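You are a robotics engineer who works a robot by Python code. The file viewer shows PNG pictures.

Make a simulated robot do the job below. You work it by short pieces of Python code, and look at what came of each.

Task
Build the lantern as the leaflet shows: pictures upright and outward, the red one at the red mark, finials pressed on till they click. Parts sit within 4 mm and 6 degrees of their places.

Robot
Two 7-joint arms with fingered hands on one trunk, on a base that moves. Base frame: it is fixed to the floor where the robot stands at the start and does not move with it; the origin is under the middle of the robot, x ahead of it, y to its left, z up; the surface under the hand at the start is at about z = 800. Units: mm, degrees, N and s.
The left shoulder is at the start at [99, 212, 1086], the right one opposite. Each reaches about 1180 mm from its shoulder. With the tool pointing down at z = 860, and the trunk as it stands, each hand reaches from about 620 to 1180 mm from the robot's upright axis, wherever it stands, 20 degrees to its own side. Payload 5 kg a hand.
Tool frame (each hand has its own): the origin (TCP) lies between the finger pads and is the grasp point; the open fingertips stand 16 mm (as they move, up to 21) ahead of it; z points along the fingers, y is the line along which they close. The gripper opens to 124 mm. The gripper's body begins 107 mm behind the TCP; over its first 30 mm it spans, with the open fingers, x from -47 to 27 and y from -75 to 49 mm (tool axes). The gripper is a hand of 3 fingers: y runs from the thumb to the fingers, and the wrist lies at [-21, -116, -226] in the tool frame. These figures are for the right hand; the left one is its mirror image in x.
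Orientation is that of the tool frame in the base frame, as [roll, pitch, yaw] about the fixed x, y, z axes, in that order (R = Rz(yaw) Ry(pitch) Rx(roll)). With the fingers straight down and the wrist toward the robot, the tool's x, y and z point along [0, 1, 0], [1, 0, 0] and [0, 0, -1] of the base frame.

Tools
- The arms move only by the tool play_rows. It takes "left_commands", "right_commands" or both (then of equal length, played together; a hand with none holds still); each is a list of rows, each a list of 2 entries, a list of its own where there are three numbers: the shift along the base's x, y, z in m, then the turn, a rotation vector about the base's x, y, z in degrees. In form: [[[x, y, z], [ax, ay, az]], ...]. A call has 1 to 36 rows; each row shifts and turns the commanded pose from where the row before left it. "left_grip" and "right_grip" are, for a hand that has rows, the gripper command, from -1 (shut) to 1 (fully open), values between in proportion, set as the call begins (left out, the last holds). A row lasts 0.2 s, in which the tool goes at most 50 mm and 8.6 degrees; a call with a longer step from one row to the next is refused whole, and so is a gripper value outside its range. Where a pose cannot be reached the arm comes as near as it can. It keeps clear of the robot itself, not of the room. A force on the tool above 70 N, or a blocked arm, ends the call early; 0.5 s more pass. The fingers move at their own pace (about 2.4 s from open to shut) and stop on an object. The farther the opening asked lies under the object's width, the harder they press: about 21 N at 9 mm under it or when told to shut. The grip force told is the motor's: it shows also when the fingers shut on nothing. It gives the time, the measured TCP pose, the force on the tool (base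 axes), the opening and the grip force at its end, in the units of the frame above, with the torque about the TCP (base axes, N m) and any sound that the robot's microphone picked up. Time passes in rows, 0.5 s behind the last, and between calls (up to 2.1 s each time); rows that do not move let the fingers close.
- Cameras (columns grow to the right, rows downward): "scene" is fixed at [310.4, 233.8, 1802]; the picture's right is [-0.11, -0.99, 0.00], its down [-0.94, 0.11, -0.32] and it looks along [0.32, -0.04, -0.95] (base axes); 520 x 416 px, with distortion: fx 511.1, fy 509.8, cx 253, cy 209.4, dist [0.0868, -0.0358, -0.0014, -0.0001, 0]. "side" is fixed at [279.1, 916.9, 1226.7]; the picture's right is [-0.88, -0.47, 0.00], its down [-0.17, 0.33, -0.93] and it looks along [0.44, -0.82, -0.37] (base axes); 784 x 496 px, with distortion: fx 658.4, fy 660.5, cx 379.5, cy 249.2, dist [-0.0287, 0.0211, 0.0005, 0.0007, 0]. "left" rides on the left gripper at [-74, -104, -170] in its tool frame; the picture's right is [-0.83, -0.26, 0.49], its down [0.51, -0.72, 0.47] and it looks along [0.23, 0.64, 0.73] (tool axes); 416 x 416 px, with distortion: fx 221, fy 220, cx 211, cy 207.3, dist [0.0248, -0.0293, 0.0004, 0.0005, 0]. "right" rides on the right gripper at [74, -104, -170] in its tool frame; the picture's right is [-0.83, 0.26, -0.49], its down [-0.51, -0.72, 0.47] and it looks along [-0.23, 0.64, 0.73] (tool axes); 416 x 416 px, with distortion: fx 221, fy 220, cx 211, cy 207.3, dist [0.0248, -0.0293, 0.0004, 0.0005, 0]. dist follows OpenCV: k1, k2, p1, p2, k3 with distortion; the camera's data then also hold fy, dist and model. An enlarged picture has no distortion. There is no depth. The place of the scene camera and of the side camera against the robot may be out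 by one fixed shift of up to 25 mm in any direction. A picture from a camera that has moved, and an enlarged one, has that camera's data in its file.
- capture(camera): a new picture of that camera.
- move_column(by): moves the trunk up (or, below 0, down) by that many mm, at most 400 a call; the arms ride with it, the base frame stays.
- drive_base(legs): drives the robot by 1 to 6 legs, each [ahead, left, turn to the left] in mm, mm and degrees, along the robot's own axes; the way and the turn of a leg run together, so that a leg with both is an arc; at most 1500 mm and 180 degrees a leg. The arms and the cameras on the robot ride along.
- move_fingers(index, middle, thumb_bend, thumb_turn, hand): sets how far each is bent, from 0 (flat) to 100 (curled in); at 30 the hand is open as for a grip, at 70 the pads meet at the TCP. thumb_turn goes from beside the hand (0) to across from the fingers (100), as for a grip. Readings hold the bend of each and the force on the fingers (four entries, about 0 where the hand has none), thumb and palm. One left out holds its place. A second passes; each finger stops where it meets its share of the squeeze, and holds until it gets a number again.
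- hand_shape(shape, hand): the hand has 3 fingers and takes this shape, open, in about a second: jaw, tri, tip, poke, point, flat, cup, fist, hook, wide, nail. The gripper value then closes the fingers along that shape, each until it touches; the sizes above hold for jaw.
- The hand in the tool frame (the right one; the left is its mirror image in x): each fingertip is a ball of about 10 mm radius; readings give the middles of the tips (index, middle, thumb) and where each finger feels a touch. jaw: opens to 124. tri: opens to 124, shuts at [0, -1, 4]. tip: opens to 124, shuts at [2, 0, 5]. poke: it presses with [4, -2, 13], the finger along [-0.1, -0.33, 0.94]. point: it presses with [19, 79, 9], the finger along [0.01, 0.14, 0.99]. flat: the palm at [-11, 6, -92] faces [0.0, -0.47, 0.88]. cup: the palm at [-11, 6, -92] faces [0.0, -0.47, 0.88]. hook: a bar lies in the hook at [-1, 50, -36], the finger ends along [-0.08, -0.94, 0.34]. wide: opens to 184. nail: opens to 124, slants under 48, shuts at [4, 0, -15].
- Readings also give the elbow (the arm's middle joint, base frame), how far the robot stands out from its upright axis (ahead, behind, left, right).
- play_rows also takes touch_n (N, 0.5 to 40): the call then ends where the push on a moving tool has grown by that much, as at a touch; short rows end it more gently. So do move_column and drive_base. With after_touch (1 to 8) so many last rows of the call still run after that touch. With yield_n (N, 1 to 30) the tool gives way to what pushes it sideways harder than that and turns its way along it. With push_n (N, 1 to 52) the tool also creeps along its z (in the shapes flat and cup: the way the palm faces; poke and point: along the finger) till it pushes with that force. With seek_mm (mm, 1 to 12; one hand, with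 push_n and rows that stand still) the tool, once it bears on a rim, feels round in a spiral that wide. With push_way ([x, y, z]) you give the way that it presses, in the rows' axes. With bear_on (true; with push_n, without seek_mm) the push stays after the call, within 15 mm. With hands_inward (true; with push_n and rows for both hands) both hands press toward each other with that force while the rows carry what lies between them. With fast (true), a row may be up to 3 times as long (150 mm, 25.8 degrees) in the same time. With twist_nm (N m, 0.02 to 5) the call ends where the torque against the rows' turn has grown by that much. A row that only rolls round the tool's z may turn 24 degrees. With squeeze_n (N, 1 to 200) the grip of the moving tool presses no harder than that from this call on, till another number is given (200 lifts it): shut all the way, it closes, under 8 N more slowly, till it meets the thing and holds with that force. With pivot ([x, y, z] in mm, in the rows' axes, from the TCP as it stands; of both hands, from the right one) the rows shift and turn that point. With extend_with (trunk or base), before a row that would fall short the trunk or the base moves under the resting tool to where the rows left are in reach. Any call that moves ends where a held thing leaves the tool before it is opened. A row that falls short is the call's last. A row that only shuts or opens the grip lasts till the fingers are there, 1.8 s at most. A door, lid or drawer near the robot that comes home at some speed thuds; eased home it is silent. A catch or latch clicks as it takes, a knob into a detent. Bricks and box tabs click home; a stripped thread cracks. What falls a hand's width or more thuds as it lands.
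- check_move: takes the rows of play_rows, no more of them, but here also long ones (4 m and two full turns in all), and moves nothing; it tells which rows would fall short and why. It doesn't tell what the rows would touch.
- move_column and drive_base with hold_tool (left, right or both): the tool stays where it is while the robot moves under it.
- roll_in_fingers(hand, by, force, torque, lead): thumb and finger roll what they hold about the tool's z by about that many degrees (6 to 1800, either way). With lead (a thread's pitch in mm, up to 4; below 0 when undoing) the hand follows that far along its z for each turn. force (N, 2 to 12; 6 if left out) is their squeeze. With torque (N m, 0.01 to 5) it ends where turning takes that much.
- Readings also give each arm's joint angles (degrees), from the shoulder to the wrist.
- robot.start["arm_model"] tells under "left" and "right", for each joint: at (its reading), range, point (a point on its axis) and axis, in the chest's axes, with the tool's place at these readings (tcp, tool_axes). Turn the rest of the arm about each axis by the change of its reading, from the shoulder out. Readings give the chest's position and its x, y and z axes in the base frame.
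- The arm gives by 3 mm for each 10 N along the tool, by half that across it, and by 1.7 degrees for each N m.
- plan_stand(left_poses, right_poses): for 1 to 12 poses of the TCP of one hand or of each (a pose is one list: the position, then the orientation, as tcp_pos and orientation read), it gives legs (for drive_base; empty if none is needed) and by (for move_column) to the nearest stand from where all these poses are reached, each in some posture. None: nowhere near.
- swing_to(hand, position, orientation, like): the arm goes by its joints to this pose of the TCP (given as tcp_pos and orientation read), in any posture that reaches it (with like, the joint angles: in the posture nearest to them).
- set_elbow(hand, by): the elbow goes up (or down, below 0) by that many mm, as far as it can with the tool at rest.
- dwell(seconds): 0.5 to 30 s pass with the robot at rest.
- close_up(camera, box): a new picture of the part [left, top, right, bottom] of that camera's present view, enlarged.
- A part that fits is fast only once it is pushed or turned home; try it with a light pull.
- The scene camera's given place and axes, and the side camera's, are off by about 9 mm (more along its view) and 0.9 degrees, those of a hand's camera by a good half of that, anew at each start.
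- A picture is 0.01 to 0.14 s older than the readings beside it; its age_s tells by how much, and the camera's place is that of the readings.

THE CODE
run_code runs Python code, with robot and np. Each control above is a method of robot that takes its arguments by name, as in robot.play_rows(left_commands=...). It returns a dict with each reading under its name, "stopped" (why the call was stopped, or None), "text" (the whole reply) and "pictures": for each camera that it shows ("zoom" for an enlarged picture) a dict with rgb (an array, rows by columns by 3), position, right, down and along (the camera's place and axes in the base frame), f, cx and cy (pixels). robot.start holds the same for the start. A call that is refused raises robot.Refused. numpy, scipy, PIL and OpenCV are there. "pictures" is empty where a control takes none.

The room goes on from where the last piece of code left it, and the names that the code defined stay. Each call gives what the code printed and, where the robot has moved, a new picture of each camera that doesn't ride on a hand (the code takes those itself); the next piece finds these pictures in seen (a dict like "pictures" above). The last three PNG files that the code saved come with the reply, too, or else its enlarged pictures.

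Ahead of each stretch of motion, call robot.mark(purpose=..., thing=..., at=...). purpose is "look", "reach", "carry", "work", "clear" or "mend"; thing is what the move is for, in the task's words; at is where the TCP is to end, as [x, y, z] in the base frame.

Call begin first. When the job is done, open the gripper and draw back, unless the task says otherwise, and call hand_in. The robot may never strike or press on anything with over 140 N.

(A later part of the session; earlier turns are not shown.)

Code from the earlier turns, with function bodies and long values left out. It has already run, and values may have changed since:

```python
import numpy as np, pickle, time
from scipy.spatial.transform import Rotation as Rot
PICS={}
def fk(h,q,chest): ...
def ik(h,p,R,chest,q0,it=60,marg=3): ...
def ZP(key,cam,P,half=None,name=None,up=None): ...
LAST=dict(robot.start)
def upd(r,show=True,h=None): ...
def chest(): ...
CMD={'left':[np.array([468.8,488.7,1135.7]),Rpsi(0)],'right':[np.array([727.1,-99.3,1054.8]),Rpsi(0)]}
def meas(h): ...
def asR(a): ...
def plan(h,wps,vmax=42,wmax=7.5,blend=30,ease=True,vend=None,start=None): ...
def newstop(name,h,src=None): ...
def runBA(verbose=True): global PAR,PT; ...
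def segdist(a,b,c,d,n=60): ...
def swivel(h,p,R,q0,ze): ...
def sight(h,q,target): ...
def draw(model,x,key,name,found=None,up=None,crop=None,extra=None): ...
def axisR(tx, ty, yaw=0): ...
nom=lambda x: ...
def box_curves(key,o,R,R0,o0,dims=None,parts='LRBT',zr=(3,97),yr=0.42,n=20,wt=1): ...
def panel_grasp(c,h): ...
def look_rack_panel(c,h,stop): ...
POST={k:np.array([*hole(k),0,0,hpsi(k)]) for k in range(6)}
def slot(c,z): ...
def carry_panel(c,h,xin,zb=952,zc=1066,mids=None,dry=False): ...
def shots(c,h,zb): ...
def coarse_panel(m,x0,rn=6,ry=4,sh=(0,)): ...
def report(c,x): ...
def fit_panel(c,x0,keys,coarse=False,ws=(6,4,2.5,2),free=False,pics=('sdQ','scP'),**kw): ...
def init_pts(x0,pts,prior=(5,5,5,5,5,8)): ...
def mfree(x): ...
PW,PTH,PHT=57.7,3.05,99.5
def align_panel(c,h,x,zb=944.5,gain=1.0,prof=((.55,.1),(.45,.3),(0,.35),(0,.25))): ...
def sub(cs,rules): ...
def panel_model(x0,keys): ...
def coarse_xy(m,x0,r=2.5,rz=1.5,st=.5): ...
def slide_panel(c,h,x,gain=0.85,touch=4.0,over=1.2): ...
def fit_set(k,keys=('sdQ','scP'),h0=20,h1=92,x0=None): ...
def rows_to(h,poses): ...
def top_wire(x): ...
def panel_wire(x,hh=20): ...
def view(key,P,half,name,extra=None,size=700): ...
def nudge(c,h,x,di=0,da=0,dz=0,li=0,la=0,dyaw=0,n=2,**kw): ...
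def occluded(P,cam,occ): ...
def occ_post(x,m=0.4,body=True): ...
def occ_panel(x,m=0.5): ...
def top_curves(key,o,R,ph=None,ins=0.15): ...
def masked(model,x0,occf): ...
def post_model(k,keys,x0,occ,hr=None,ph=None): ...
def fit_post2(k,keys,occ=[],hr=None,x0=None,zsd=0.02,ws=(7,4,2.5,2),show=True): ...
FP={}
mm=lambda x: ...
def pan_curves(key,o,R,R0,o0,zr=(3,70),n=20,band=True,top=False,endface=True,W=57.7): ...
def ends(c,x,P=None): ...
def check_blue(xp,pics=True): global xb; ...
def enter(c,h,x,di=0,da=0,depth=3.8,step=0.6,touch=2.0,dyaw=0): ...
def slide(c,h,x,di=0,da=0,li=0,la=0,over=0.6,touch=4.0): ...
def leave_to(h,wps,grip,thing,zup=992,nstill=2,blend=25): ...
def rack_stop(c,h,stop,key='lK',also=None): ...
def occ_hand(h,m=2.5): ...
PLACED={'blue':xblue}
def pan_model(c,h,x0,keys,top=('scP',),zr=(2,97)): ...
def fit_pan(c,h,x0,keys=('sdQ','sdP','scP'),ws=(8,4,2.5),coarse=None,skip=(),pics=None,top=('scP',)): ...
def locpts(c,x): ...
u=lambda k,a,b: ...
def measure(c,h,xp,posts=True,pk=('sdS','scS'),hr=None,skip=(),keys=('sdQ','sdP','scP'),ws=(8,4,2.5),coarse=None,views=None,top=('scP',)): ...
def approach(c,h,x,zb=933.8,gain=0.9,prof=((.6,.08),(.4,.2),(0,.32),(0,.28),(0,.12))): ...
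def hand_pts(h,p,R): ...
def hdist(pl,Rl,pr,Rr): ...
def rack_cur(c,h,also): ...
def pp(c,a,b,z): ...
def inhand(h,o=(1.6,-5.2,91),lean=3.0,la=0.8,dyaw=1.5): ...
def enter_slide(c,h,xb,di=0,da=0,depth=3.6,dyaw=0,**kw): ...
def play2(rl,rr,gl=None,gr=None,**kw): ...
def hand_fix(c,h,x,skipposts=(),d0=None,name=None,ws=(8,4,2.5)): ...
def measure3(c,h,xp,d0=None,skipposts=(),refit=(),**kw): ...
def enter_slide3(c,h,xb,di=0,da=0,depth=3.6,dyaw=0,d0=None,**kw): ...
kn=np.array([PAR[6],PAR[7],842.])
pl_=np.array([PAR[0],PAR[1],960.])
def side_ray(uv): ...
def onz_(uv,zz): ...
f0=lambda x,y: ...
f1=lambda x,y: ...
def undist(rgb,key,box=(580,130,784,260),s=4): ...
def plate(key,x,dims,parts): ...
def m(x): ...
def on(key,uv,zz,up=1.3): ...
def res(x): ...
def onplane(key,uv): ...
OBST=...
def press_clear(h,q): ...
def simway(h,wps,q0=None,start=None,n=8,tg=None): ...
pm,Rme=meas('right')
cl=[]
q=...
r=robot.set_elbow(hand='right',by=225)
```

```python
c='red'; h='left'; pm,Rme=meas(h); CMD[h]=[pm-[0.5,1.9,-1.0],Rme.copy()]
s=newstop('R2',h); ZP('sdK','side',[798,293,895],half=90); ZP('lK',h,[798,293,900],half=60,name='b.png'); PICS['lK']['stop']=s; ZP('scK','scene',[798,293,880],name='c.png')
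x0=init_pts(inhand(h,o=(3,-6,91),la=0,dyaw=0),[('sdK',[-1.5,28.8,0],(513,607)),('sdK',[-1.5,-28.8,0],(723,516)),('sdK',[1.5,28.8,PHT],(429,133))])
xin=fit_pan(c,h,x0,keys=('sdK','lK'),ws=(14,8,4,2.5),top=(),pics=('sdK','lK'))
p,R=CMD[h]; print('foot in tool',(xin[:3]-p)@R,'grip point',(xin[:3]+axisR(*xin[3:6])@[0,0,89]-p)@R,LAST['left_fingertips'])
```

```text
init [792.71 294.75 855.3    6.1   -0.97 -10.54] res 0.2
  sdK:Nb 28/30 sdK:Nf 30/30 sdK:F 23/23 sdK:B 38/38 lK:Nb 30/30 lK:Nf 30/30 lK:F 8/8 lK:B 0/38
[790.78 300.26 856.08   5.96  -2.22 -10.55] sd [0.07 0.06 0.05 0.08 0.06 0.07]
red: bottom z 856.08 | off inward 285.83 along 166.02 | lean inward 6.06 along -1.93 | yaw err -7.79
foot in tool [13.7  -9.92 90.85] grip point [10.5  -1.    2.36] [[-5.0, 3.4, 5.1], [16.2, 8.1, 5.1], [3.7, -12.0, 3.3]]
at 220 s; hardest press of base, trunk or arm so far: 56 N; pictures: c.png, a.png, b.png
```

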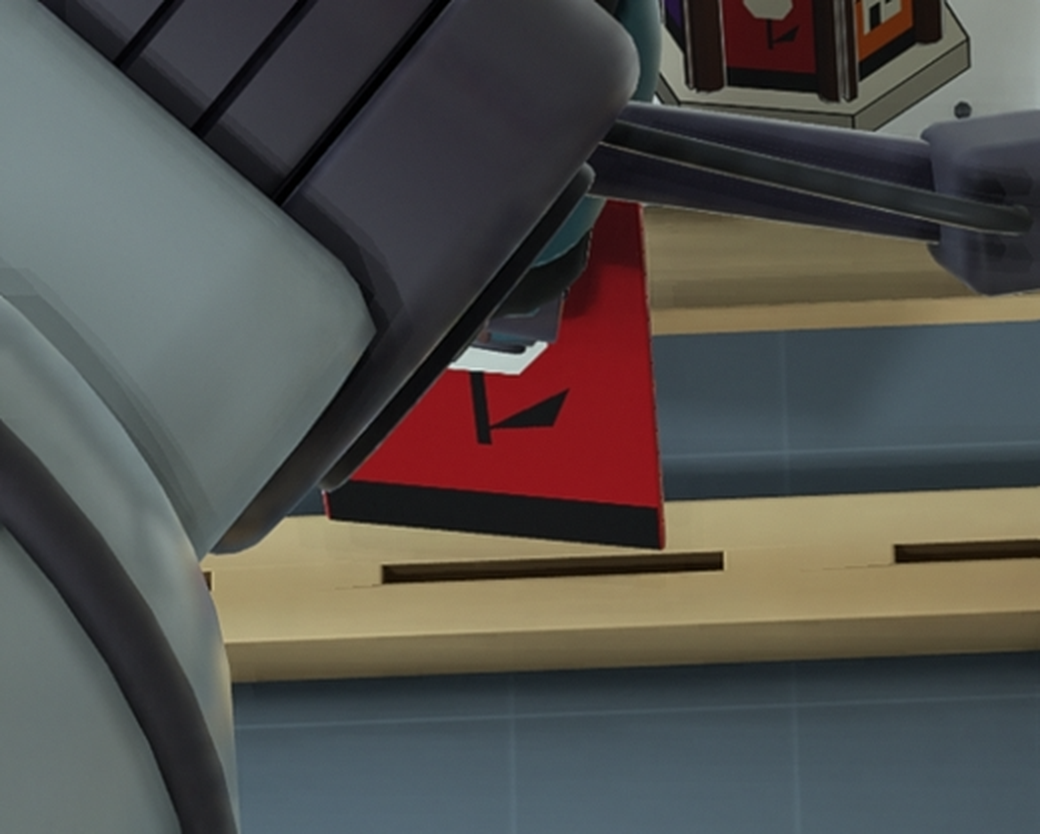

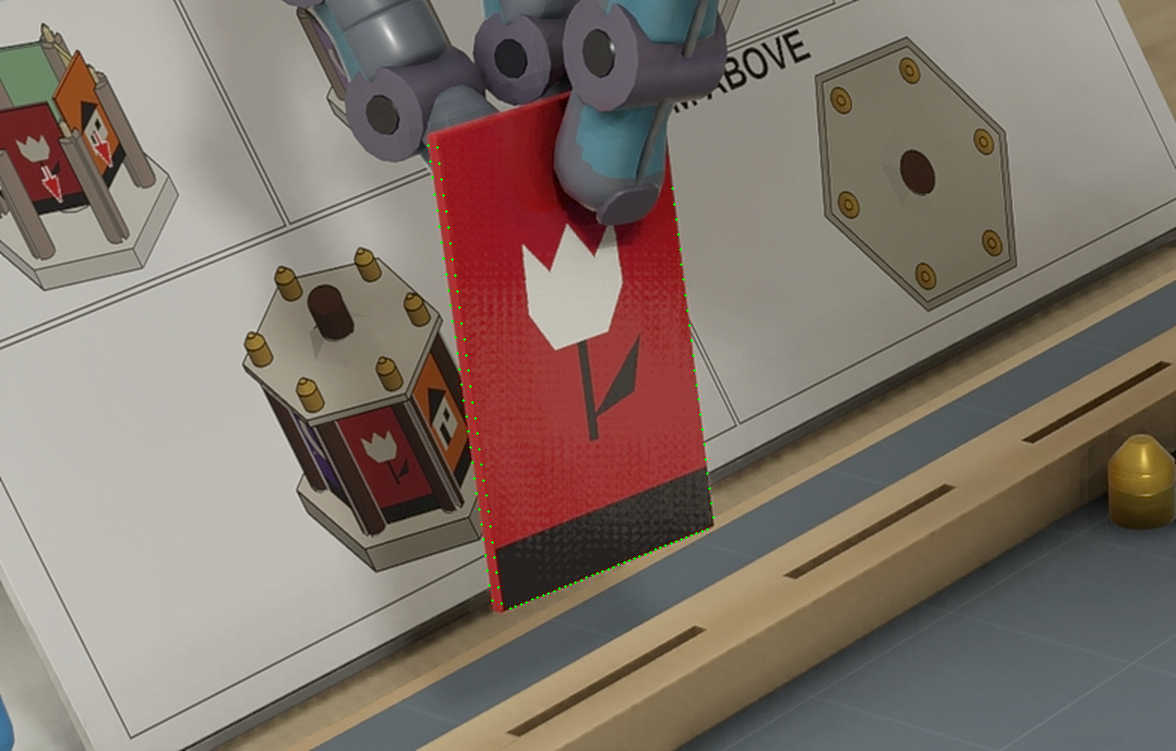

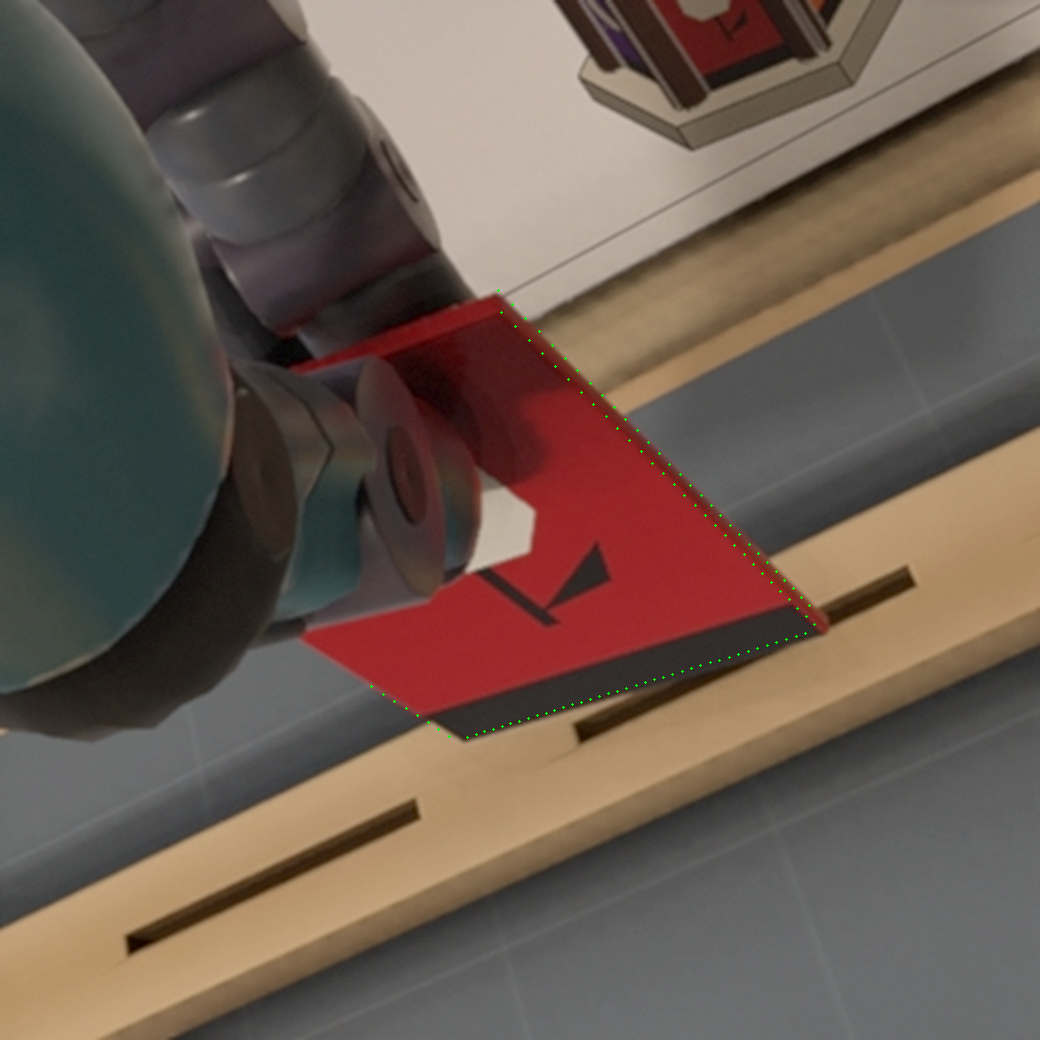

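```python
for k in range(5):
    pass
ZP('scS','scene',[555,145,885],half=54); ZP('sdS','side',[535,145,890],half=75)
occ=sum([occ_panel(v,.5) for v in PLACED.values()],[])
for k in range(5): FP[k],m=fit_post2(k,('sdS','scS'),occ,x0=POST[k]); POST[k]=FP[k].copy()
p,R=CMD[h]; Rp=axisR(*xin[3:6]); o=R.T@(xin[:3]-p); ot,yaw=slot(c,952); Rt=axisR(0,0,yaw)@(R.T@Rp).T; pt=ot-Rt@o
w=[(p+[-25,-10,75],R),(np.r_[(p[:2]+pt[:2])/2,1062],Rt),(np.r_[pt[:2],1066],Rt),(pt,Rt)]
simway('left',w,tg=ot); print(pt)
rl,_,_=plan('left',w,blend=25)
rr,_,_=plan('right',[(kn+[0,0,95],60)],vmax=30); print(len(rl),len(rr))
robot.mark(purpose='carry',thing='red picture panel',at=(pt-[0,0,123]).tolist())
r=play2(rl,rr); print(r['left_fingertips'],press_clear('right',r['right_joint angles']))
shots(c,h,952); o,yaw=slot(c,952); xp=np.array([*o,0,0,yaw])
for k_,n_ in (('sdQ','a.png'),('scP','b.png'),('lP','c.png')):
    draw(lambda x:[],None,k_,n_,extra=panel_wire(xp,99.5),up=1)
print(locpts(c,xp))
```

```text
post 0 foot [-0.29  0.64  0.02] top [-0.23  0.36  0.02] yaw err -1.0 sd lean [0.05 0.06]
post 1 foot [-0.28  0.03 -0.09] top [-0.38  0.29 -0.09] yaw err 0.9 sd lean [0.05 0.05]
post 2 foot [-0.23  0.26  0.06] top [ 0.02 -0.16  0.06] yaw err -0.5 sd lean [0.04 0.05]
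post 3 foot [ 0.19 -0.16 -0.  ] top [ 0.05  0.1  -0.  ] yaw err 0.5 sd lean [0.04 0.06]
post 4 foot [0.14 0.11 0.03] top [ 0.32 -0.02  0.03] yaw err 0.7 sd lean [0.13 0.09]
[ 776.  276. 1022.] 20 [ 129.   41. -122.   81.   79.  -43.   46.] sealer 237 lantern 218 press 747 cabinet 887 ([176, 140], array([ 289.,  506., 1374.]))
[ 650.  212. 1062.] 20 [ 137.   49. -123.  110.   56.  -55.   82.] sealer 294 lantern 246 press 703 cabinet 813 ([201, 45], array([ 237.,  552., 1406.]))
[ 499.  138. 1066.] 10 [ 139.   49. -121.  132.   50.  -69.   99.] sealer 383 lantern 252 press 624 cabinet 745 ([239, 20], array([ 229.,  554., 1419.]))
[ 499.  138. 1044.] 10 [ 137.   49. -122.  132.   47.  -69.  101.] sealer 437 lantern 270 press 618 cabinet 745 ([224, 24], array([ 236.,  552., 1407.]))
[ 499.04  137.89 1043.82]
13 8
t=223.1 stopped=None
 left pos [499.7, 140.0, 1043.2] ori [174.1, 2.1, 94.8] F [0.7, -0.7, -0.5] T [-0.02, -0.02, -0.03] w 0.0 gf 21.1 q [136.2, 49.2, -121.6, 131.8, 46.8, -69.1, 100.0]
t=223.1 stopped=None
 right pos [588.9, -119.2, 939.0] ori [180.0, 0.0, 150.0] F [0.0, 0.5, -0.9] T [0.01, -0.02, 0.02] w 28.5 gf 0.0 q [124.8, 45.5, -121.8, 101.1, 103.5, -29.3, -14.1]
left meas-cmd [ 0.66  2.11 -0.62] [15.9, 4.6, 0.0, 0.0, 20.5, 0.0] [234.4, 558.3, 1402.6]
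right meas-cmd [ 0.26 -0.06  2.  ] [0.0, 0.0, 0.1, 0.0, 0.0, 0.0] [274.8, -528.9, 1344.5]
[[-5.0, 3.4, 5.1], [15.1, 7.6, 4.3], [2.0, -12.1, 3.0]] (np.float64(108.71749543712377), np.float64(116.85401777734575))
{'Lb': array([342.11, 443.2 ]), 'Rb': array([412.83, 388.6 ])}
at 223 s; hardest press of base, trunk or arm so far: 56 N; pictures: scene, side, a.png, b.png, c.png
```

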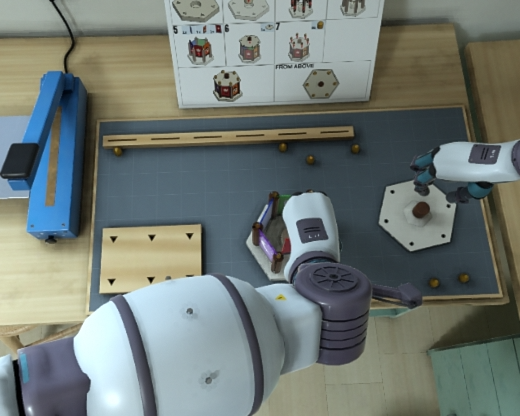

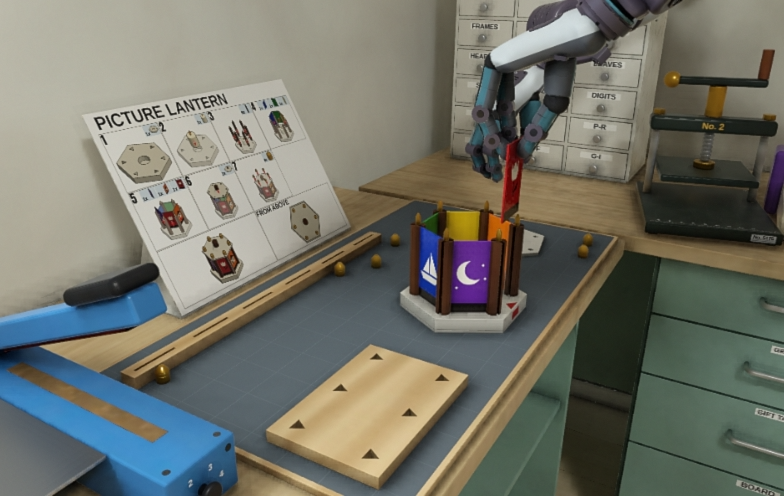

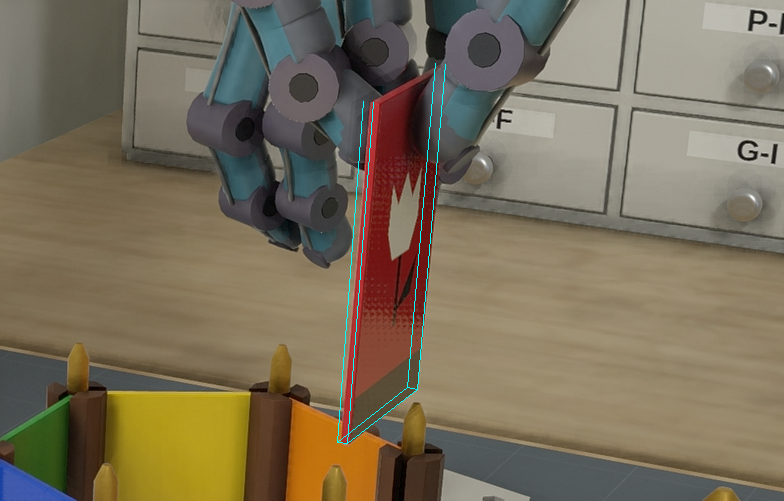

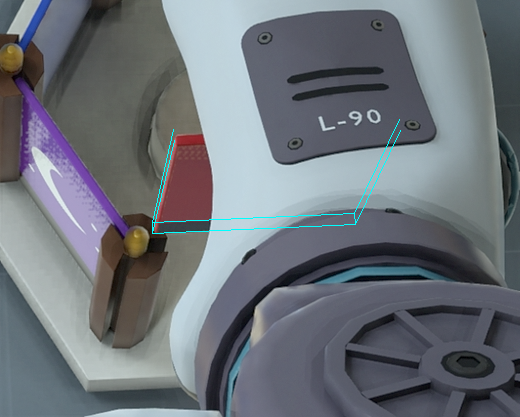

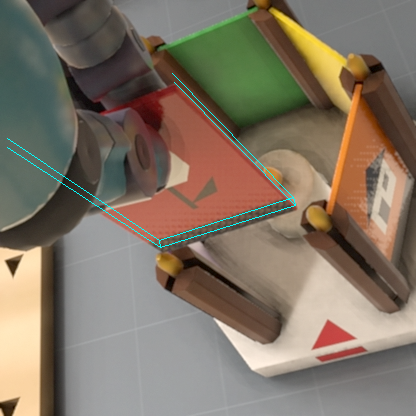

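```python
dS=hand_fix(c,h,xp,name='c.png',ws=(10,6,3,2))
x0=init_pts(xp,[('sdQ',[-1.5,28.8,0],u('sdQ',349,442)),('sdQ',[-1.5,-28.8,0],u('sdQ',417,390)),('sdQ',[1.5,28.8,PHT],u('sdQ',371,101)),('scP',[-1.5,28.8,0],u('scP',153,233)),('scP',[1.5,28.8,PHT],u('scP',175,136)),('lP',[-1.5,-28.8,0],u('lP',296,209))])
xb=fit_pan(c,h,x0,keys=('sdQ','sdP','scP','lQ'),ws=(5,3,2),pics=('lQ','scP')); ends(c,xb)
```

```text
stop [ 2.67 -0.02  1.32 -0.41  0.57  0.19] sd [0.17 0.14 0.12 0.06 0.08 0.03] inliers 698
init [497.54 148.2  952.37  -0.99  -0.08  -2.26] res 1.7
  sdQ:Nb 30/30 sdQ:Nf 30/30 sdQ:F 20/20 sdQ:B 38/38 sdP:Nb 20/30 sdP:Nf 20/30 sdP:F 16/20 sdP:B 37/38 scP:Nb 6/30 scP:Nf 30/30 scP:B 6/6 lQ:Nb 21/30 lQ:Nf 30/30 lQ:F 8/8 lQ:B 9/38
[497.31 147.3  951.84  -0.72   0.11  -2.42] sd [0.03 0.04 0.04 0.04 0.04 0.03]
red: bottom z 951.84 | off inward -0.02 along -0.89 | lean inward -0.72 along 0.07 | yaw err 0.58
   post 2 (L): panel end inward -0.28 | gap to pin 1.57 | over top 20.99
   post 3 (R): panel end inward 0.24 | gap to pin -0.20 | over top 21.12
at 223 s; hardest press of base, trunk or arm so far: 56 N; pictures: c.png, a.png, b.png
```

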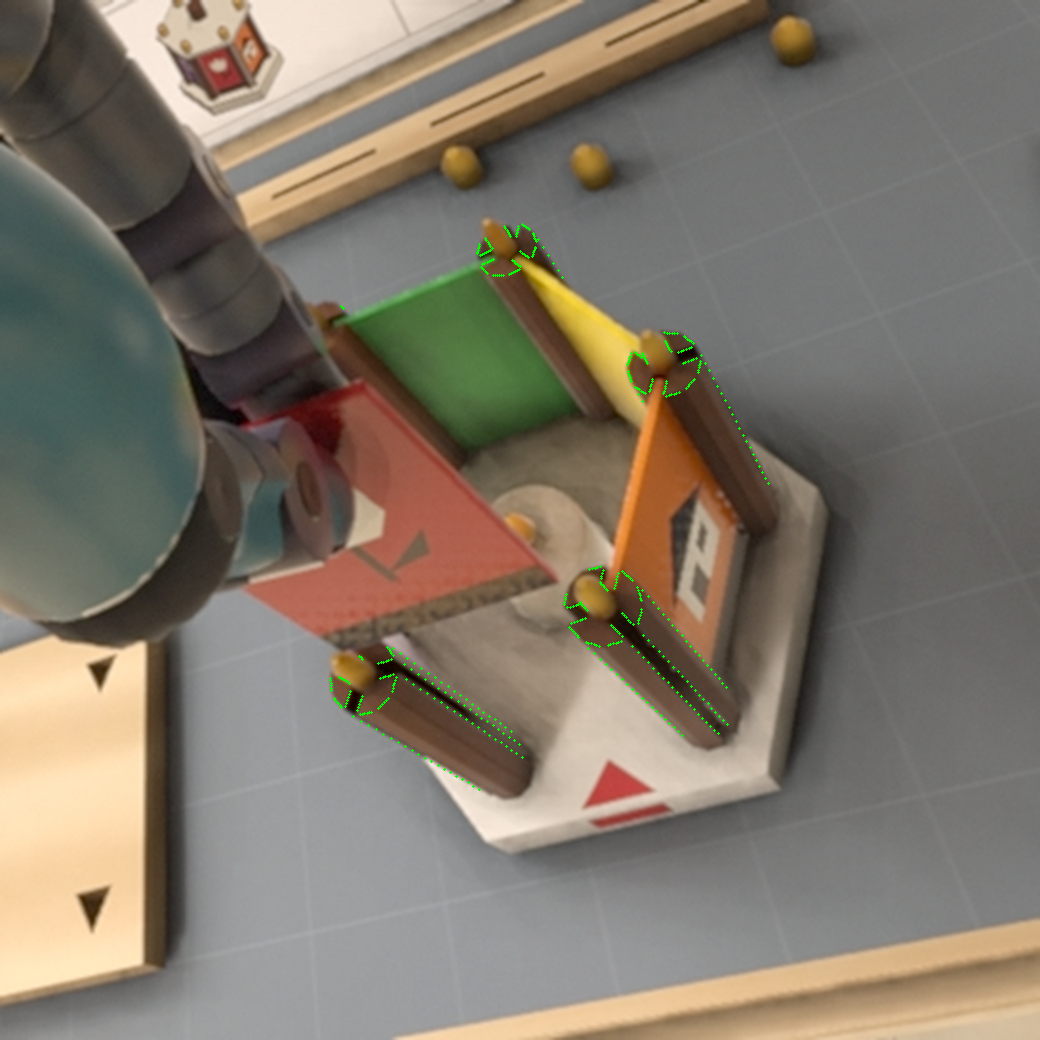

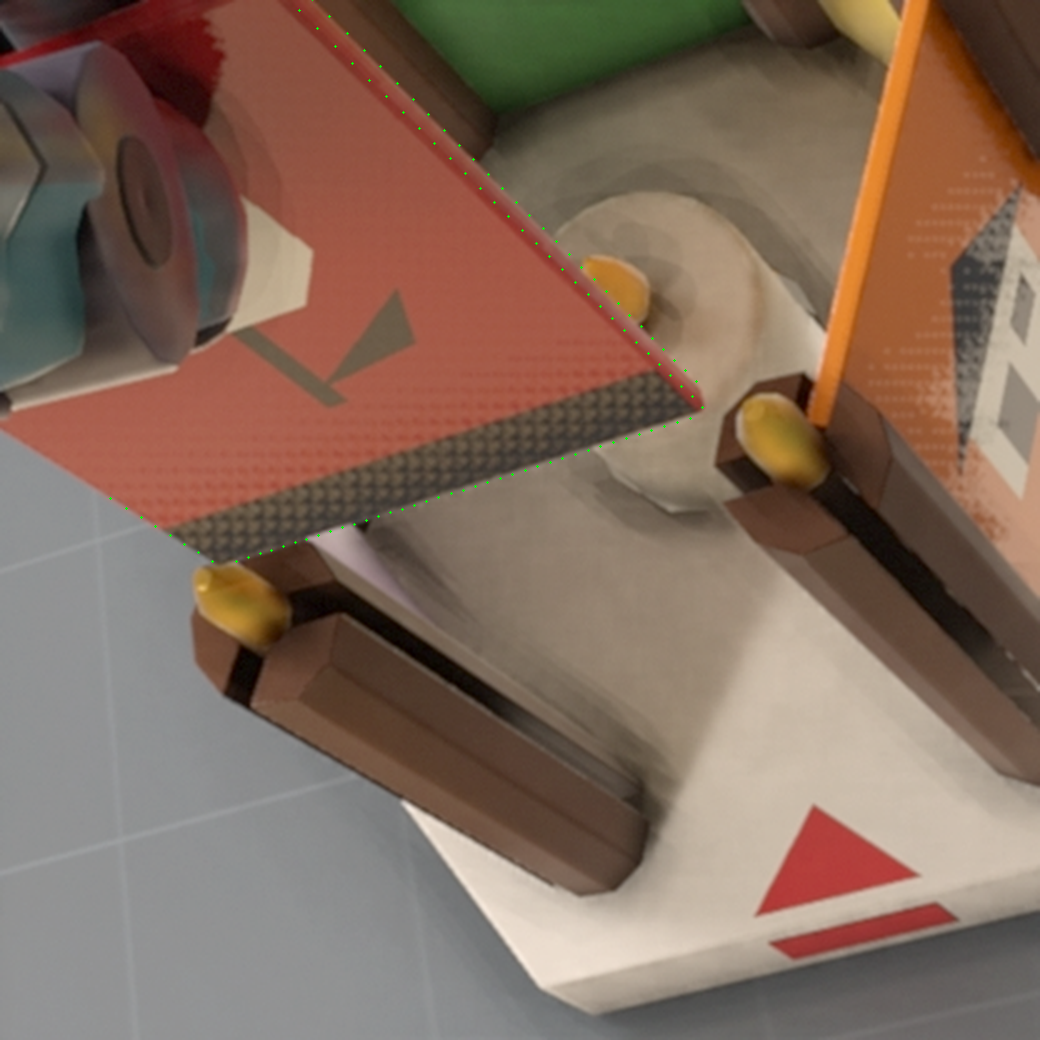

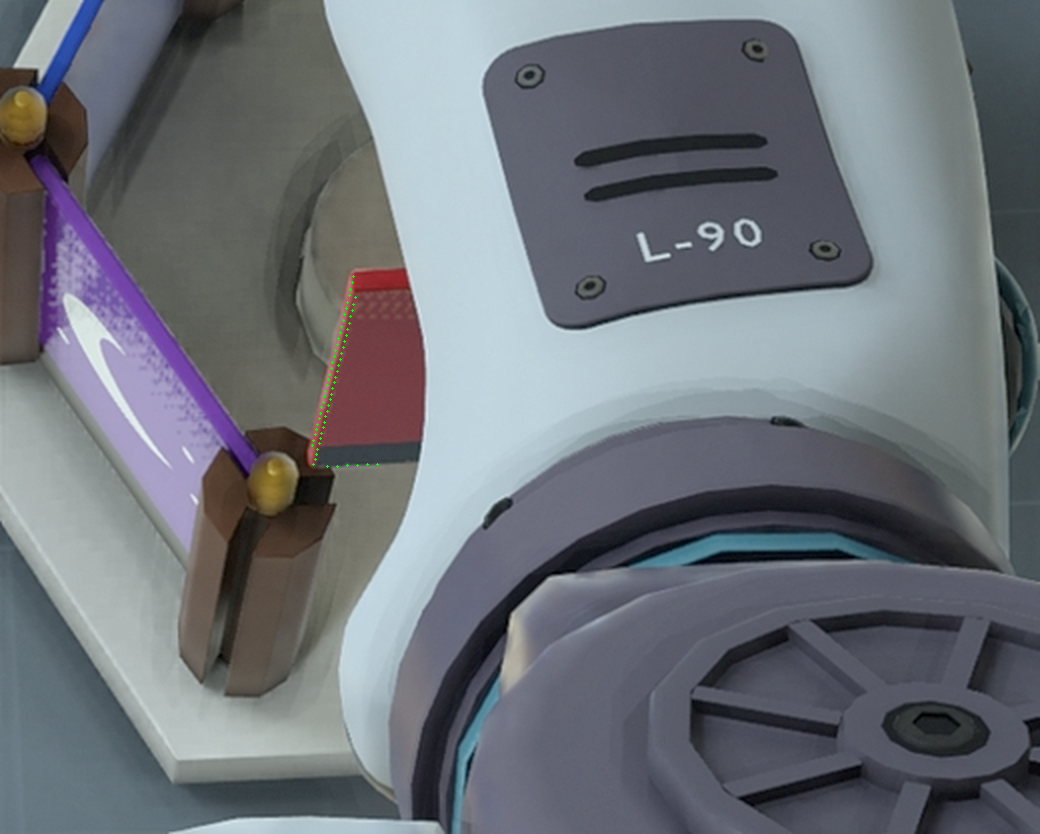

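```python
SK=('scP:Nf','lQ:Nf')
xb=fit_pan(c,h,xb+[0,0.6,0,0,0,0],keys=('sdQ','sdP','scP','lQ'),ws=(3,2),skip=SK); ends(c,xb)
xp=approach(c,h,xb,zb=932.9,gain=0.8,prof=((.55,.08),(.45,.2),(0,.28),(0,.25),(0,.13),(0,.06)))
xb,e,dS=measure3(c,h,xp,d0=dS,ws=(6,3,2),skip=SK); print(LAST['left_fingertips'])
```

```text
sdQ:Nb 24/30 sdQ:Nf 30/30 sdQ:F 21/21 sdQ:B 38/38 sdP:Nb 20/30 sdP:Nf 20/30 sdP:F 16/21 sdP:B 37/38 scP:Nb 25/30 scP:B 5/6 lQ:Nb 21/30 lQ:F 8/8 lQ:B 9/38
[497.33 147.26 951.82  -0.82   0.1   -2.37] sd [0.03 0.06 0.04 0.05 0.05 0.03]
red: bottom z 951.82 | off inward 0.01 along -0.93 | lean inward -0.83 along 0.06 | yaw err 0.64
   post 2 (L): panel end inward -0.28 | gap to pin 1.61 | over top 20.97
   post 3 (R): panel end inward 0.29 | gap to pin -0.25 | over top 21.09
t=224.6 stopped=None
 left pos [499.8, 139.6, 1024.3] ori [174.6, 1.9, 94.3] F [0.1, 0.2, -0.5] T [-0.01, -0.02, 0.02] w 0.0 gf 21.2 q [134.1, 49.0, -121.8, 131.0, 45.1, -68.4, 100.0]
  meas-cmd [-0.25  1.12 -0.57] [ 0.04 -0.29 -0.23]
[15.9, 4.6, 0.0, 0.0, 20.6, 0.1]
stop [ 1.86  1.24  0.5  -0.64  0.8   0.03] sd [0.14 0.13 0.12 0.07 0.08 0.03] inliers 516
  sdQ:Nb 27/27 sdQ:Nf 27/27 sdQ:F 17/17 sdQ:B 32/35 sdP:Nb 17/27 sdP:Nf 17/27 sdP:F 13/17 sdP:B 32/35 scP:Nb 27/28 scP:B 6/6 lQ:Nb 26/27 lQ:F 4/6 lQ:B 36/38
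[497.91 147.73 933.91  -0.12   0.05  -2.8 ] sd [0.03 0.05 0.05 0.04 0.05 0.04]
red: bottom z 933.91 | off inward 0.57 along -0.43 | lean inward -0.12 along 0.04 | yaw err 0.20
   post 2 (L): panel end inward 0.47 | gap to pin 1.11 | over top 3.08
   post 3 (R): panel end inward 0.66 | gap to pin 0.26 | over top 3.18
[[-5.0, 3.4, 5.1], [15.1, 7.6, 4.3], [2.0, -12.1, 3.0]]
at 225 s; hardest press of base, trunk or arm so far: 56 N; pictures: scene, side, d.png
```

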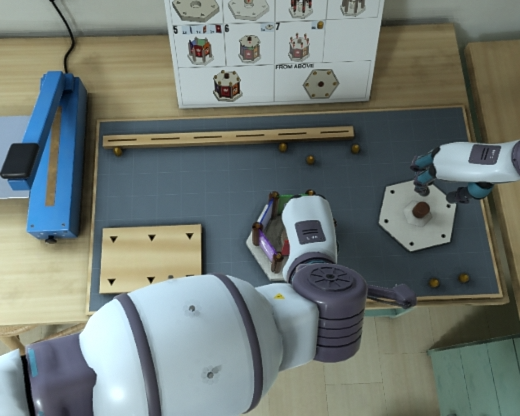

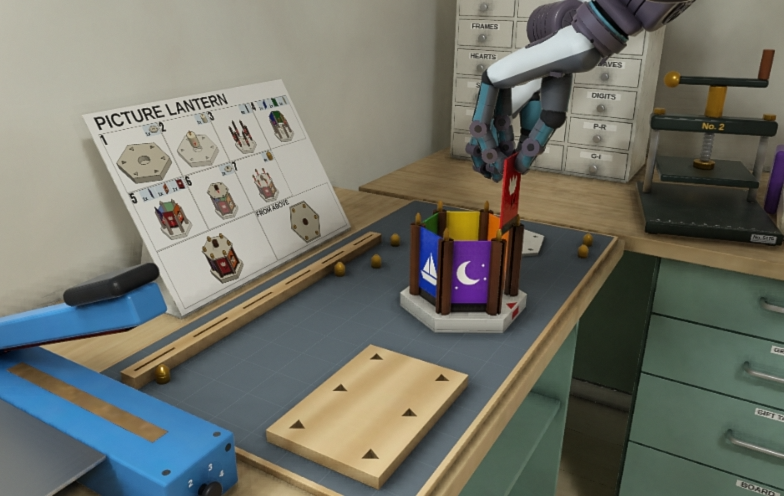

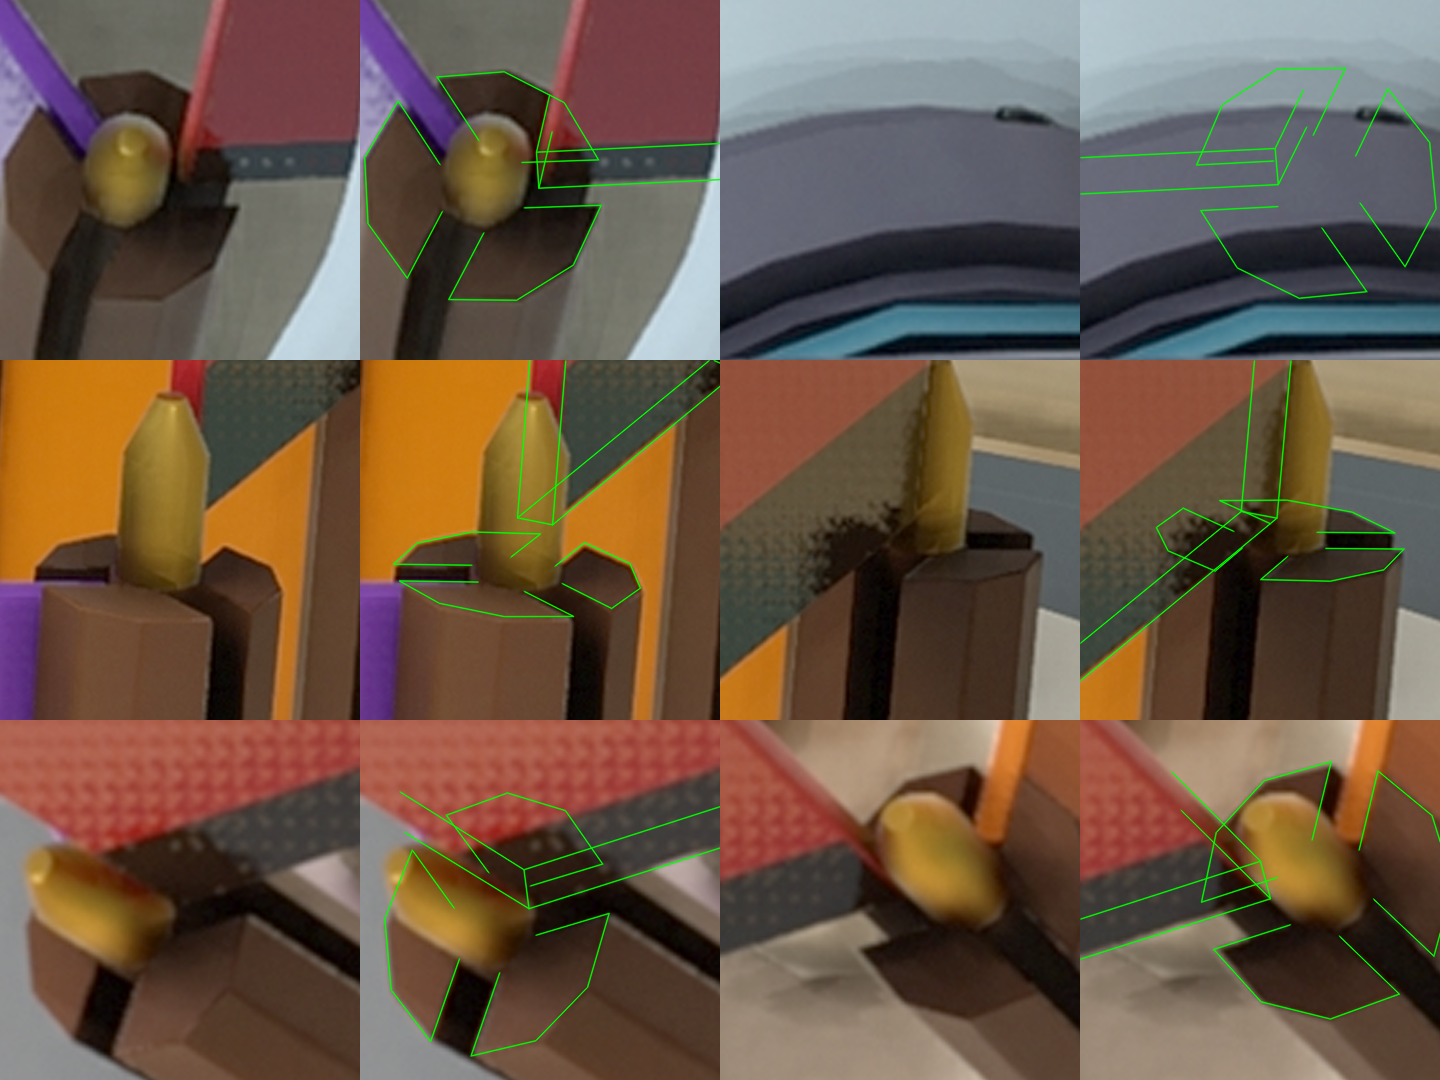

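```python
xp=nudge(c,h,xb,di=-0.45,da=0.35,dz=-1.9,n=3)
xb,e,dS=measure3(c,h,xp,d0=dS,ws=(5,3,2),skip=SK); print(LAST['left_fingertips'])
```

```text
t=225.4 stopped=None
 left pos [500.2, 141.0, 1022.4] ori [174.6, 1.9, 94.3] F [-0.5, 0.5, 0.1] T [-0.01, 0.01, -0.01] w 0.0 gf 20.7 q [133.9, 49.2, -121.9, 131.0, 44.9, -68.3, 100.0]
  meas-cmd [ 0.59  2.15 -0.57] [ 0.04 -0.29 -0.23]
[16.5, 4.6, 0.0, 0.0, 21.2, 0.1]
stop [ 1.4   0.9   0.41 -0.55  0.74  0.07] sd [0.12 0.12 0.11 0.07 0.07 0.03] inliers 508
  sdQ:Nb 26/26 sdQ:Nf 26/26 sdQ:F 19/20 sdQ:B 28/35 sdP:Nb 16/26 sdP:Nf 16/26 sdP:F 14/20 sdP:B 32/35 scP:Nb 17/23 scP:B 5/5 lQ:Nb 23/26 lQ:F 4/7 lQ:B 37/38
[497.89 148.12 932.26  -0.19  -0.03  -2.84] sd [0.04 0.07 0.06 0.05 0.06 0.04]
red: bottom z 932.26 | off inward 0.52 along -0.04 | lean inward -0.19 along -0.04 | yaw err 0.17
   post 2 (L): panel end inward 0.44 | gap to pin 0.72 | over top 1.45
   post 3 (R): panel end inward 0.60 | gap to pin 0.64 | over top 1.49
[[-5.0, 3.4, 5.1], [15.1, 7.6, 4.3], [2.0, -12.1, 3.0]]
at 225 s; hardest press of base, trunk or arm so far: 56 N; pictures: scene, side, d.png
```

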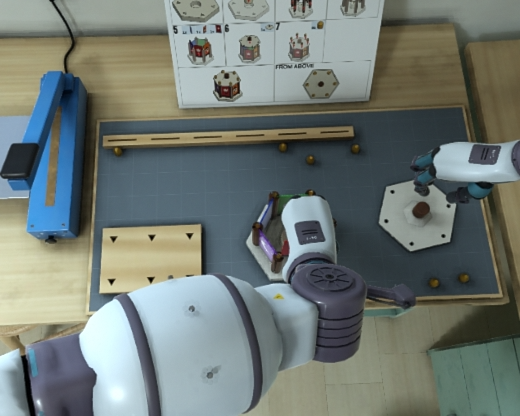

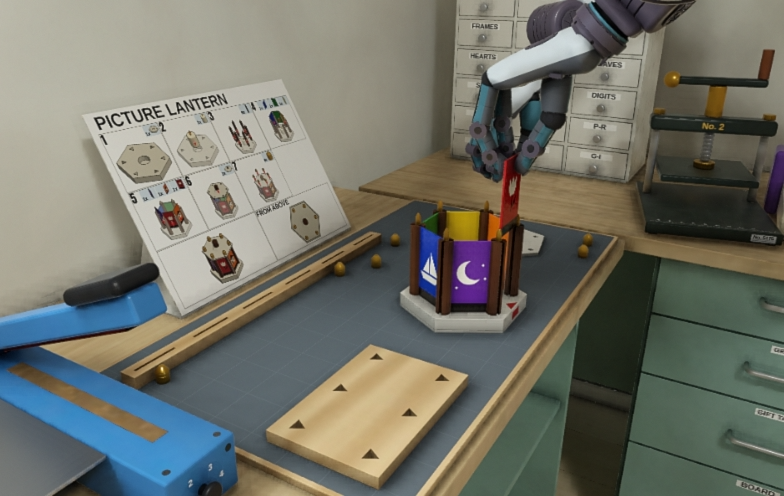

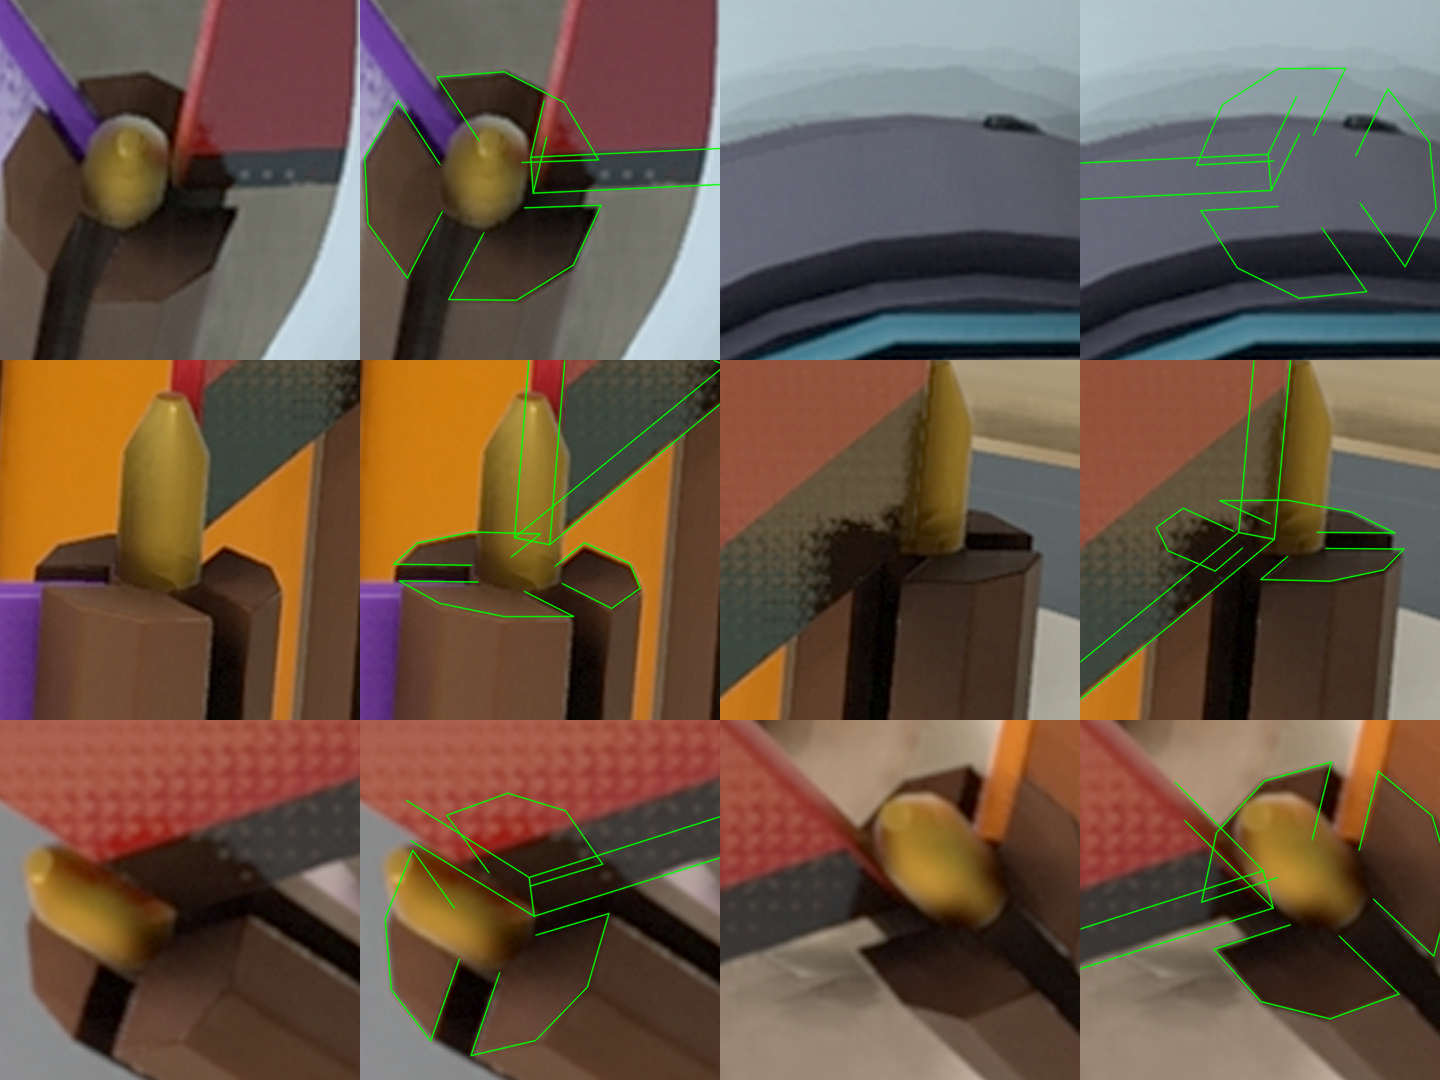

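```python
xp=nudge(c,h,xb,di=-0.4,da=0.0,dz=-0.6,n=3)
xb,e,dS=measure3(c,h,xp,d0=dS,ws=(5,3,2),skip=SK)
```

```text
t=226.6 stopped=None
 left pos [498.1, 140.4, 1021.7] ori [174.6, 1.9, 94.3] F [0.2, -0.1, 0.1] T [-0.03, -0.01, -0.01] w 0.0 gf 21.2 q [134.3, 49.0, -122.5, 131.1, 44.7, -68.1, 100.5]
  meas-cmd [-1.12  1.53 -0.67] [ 0.04 -0.29 -0.23]
[16.8, 4.5, 0.0, 0.0, 21.1, 0.0]
stop [ 1.72  0.5   1.78 -0.5   0.77 -0.03] sd [0.14 0.13 0.12 0.07 0.08 0.03] inliers 498
  sdQ:Nb 22/26 sdQ:Nf 30/30 sdQ:F 20/20 sdQ:B 32/38 sdP:Nb 2/26 sdP:Nf 21/30 sdP:F 16/20 sdP:B 33/38 scP:Nb 20/26 scP:B 4/6 lQ:Nb 25/26 lQ:F 5/6 lQ:B 26/38
[496.08 148.38 931.78   0.17  -0.22  -1.57] sd [0.04 0.07 0.06 0.04 0.05 0.04]
red: bottom z 931.78 | off inward -1.30 along 0.13 | lean inward 0.19 along -0.21 | yaw err 1.43
   post 2 (L): panel end inward -1.94 | gap to pin 0.56 | over top 1.06
   post 3 (R): panel end inward -0.66 | gap to pin 0.81 | over top 0.93
at 227 s; hardest press of base, trunk or arm so far: 56 N; pictures: scene, side, d.png
```

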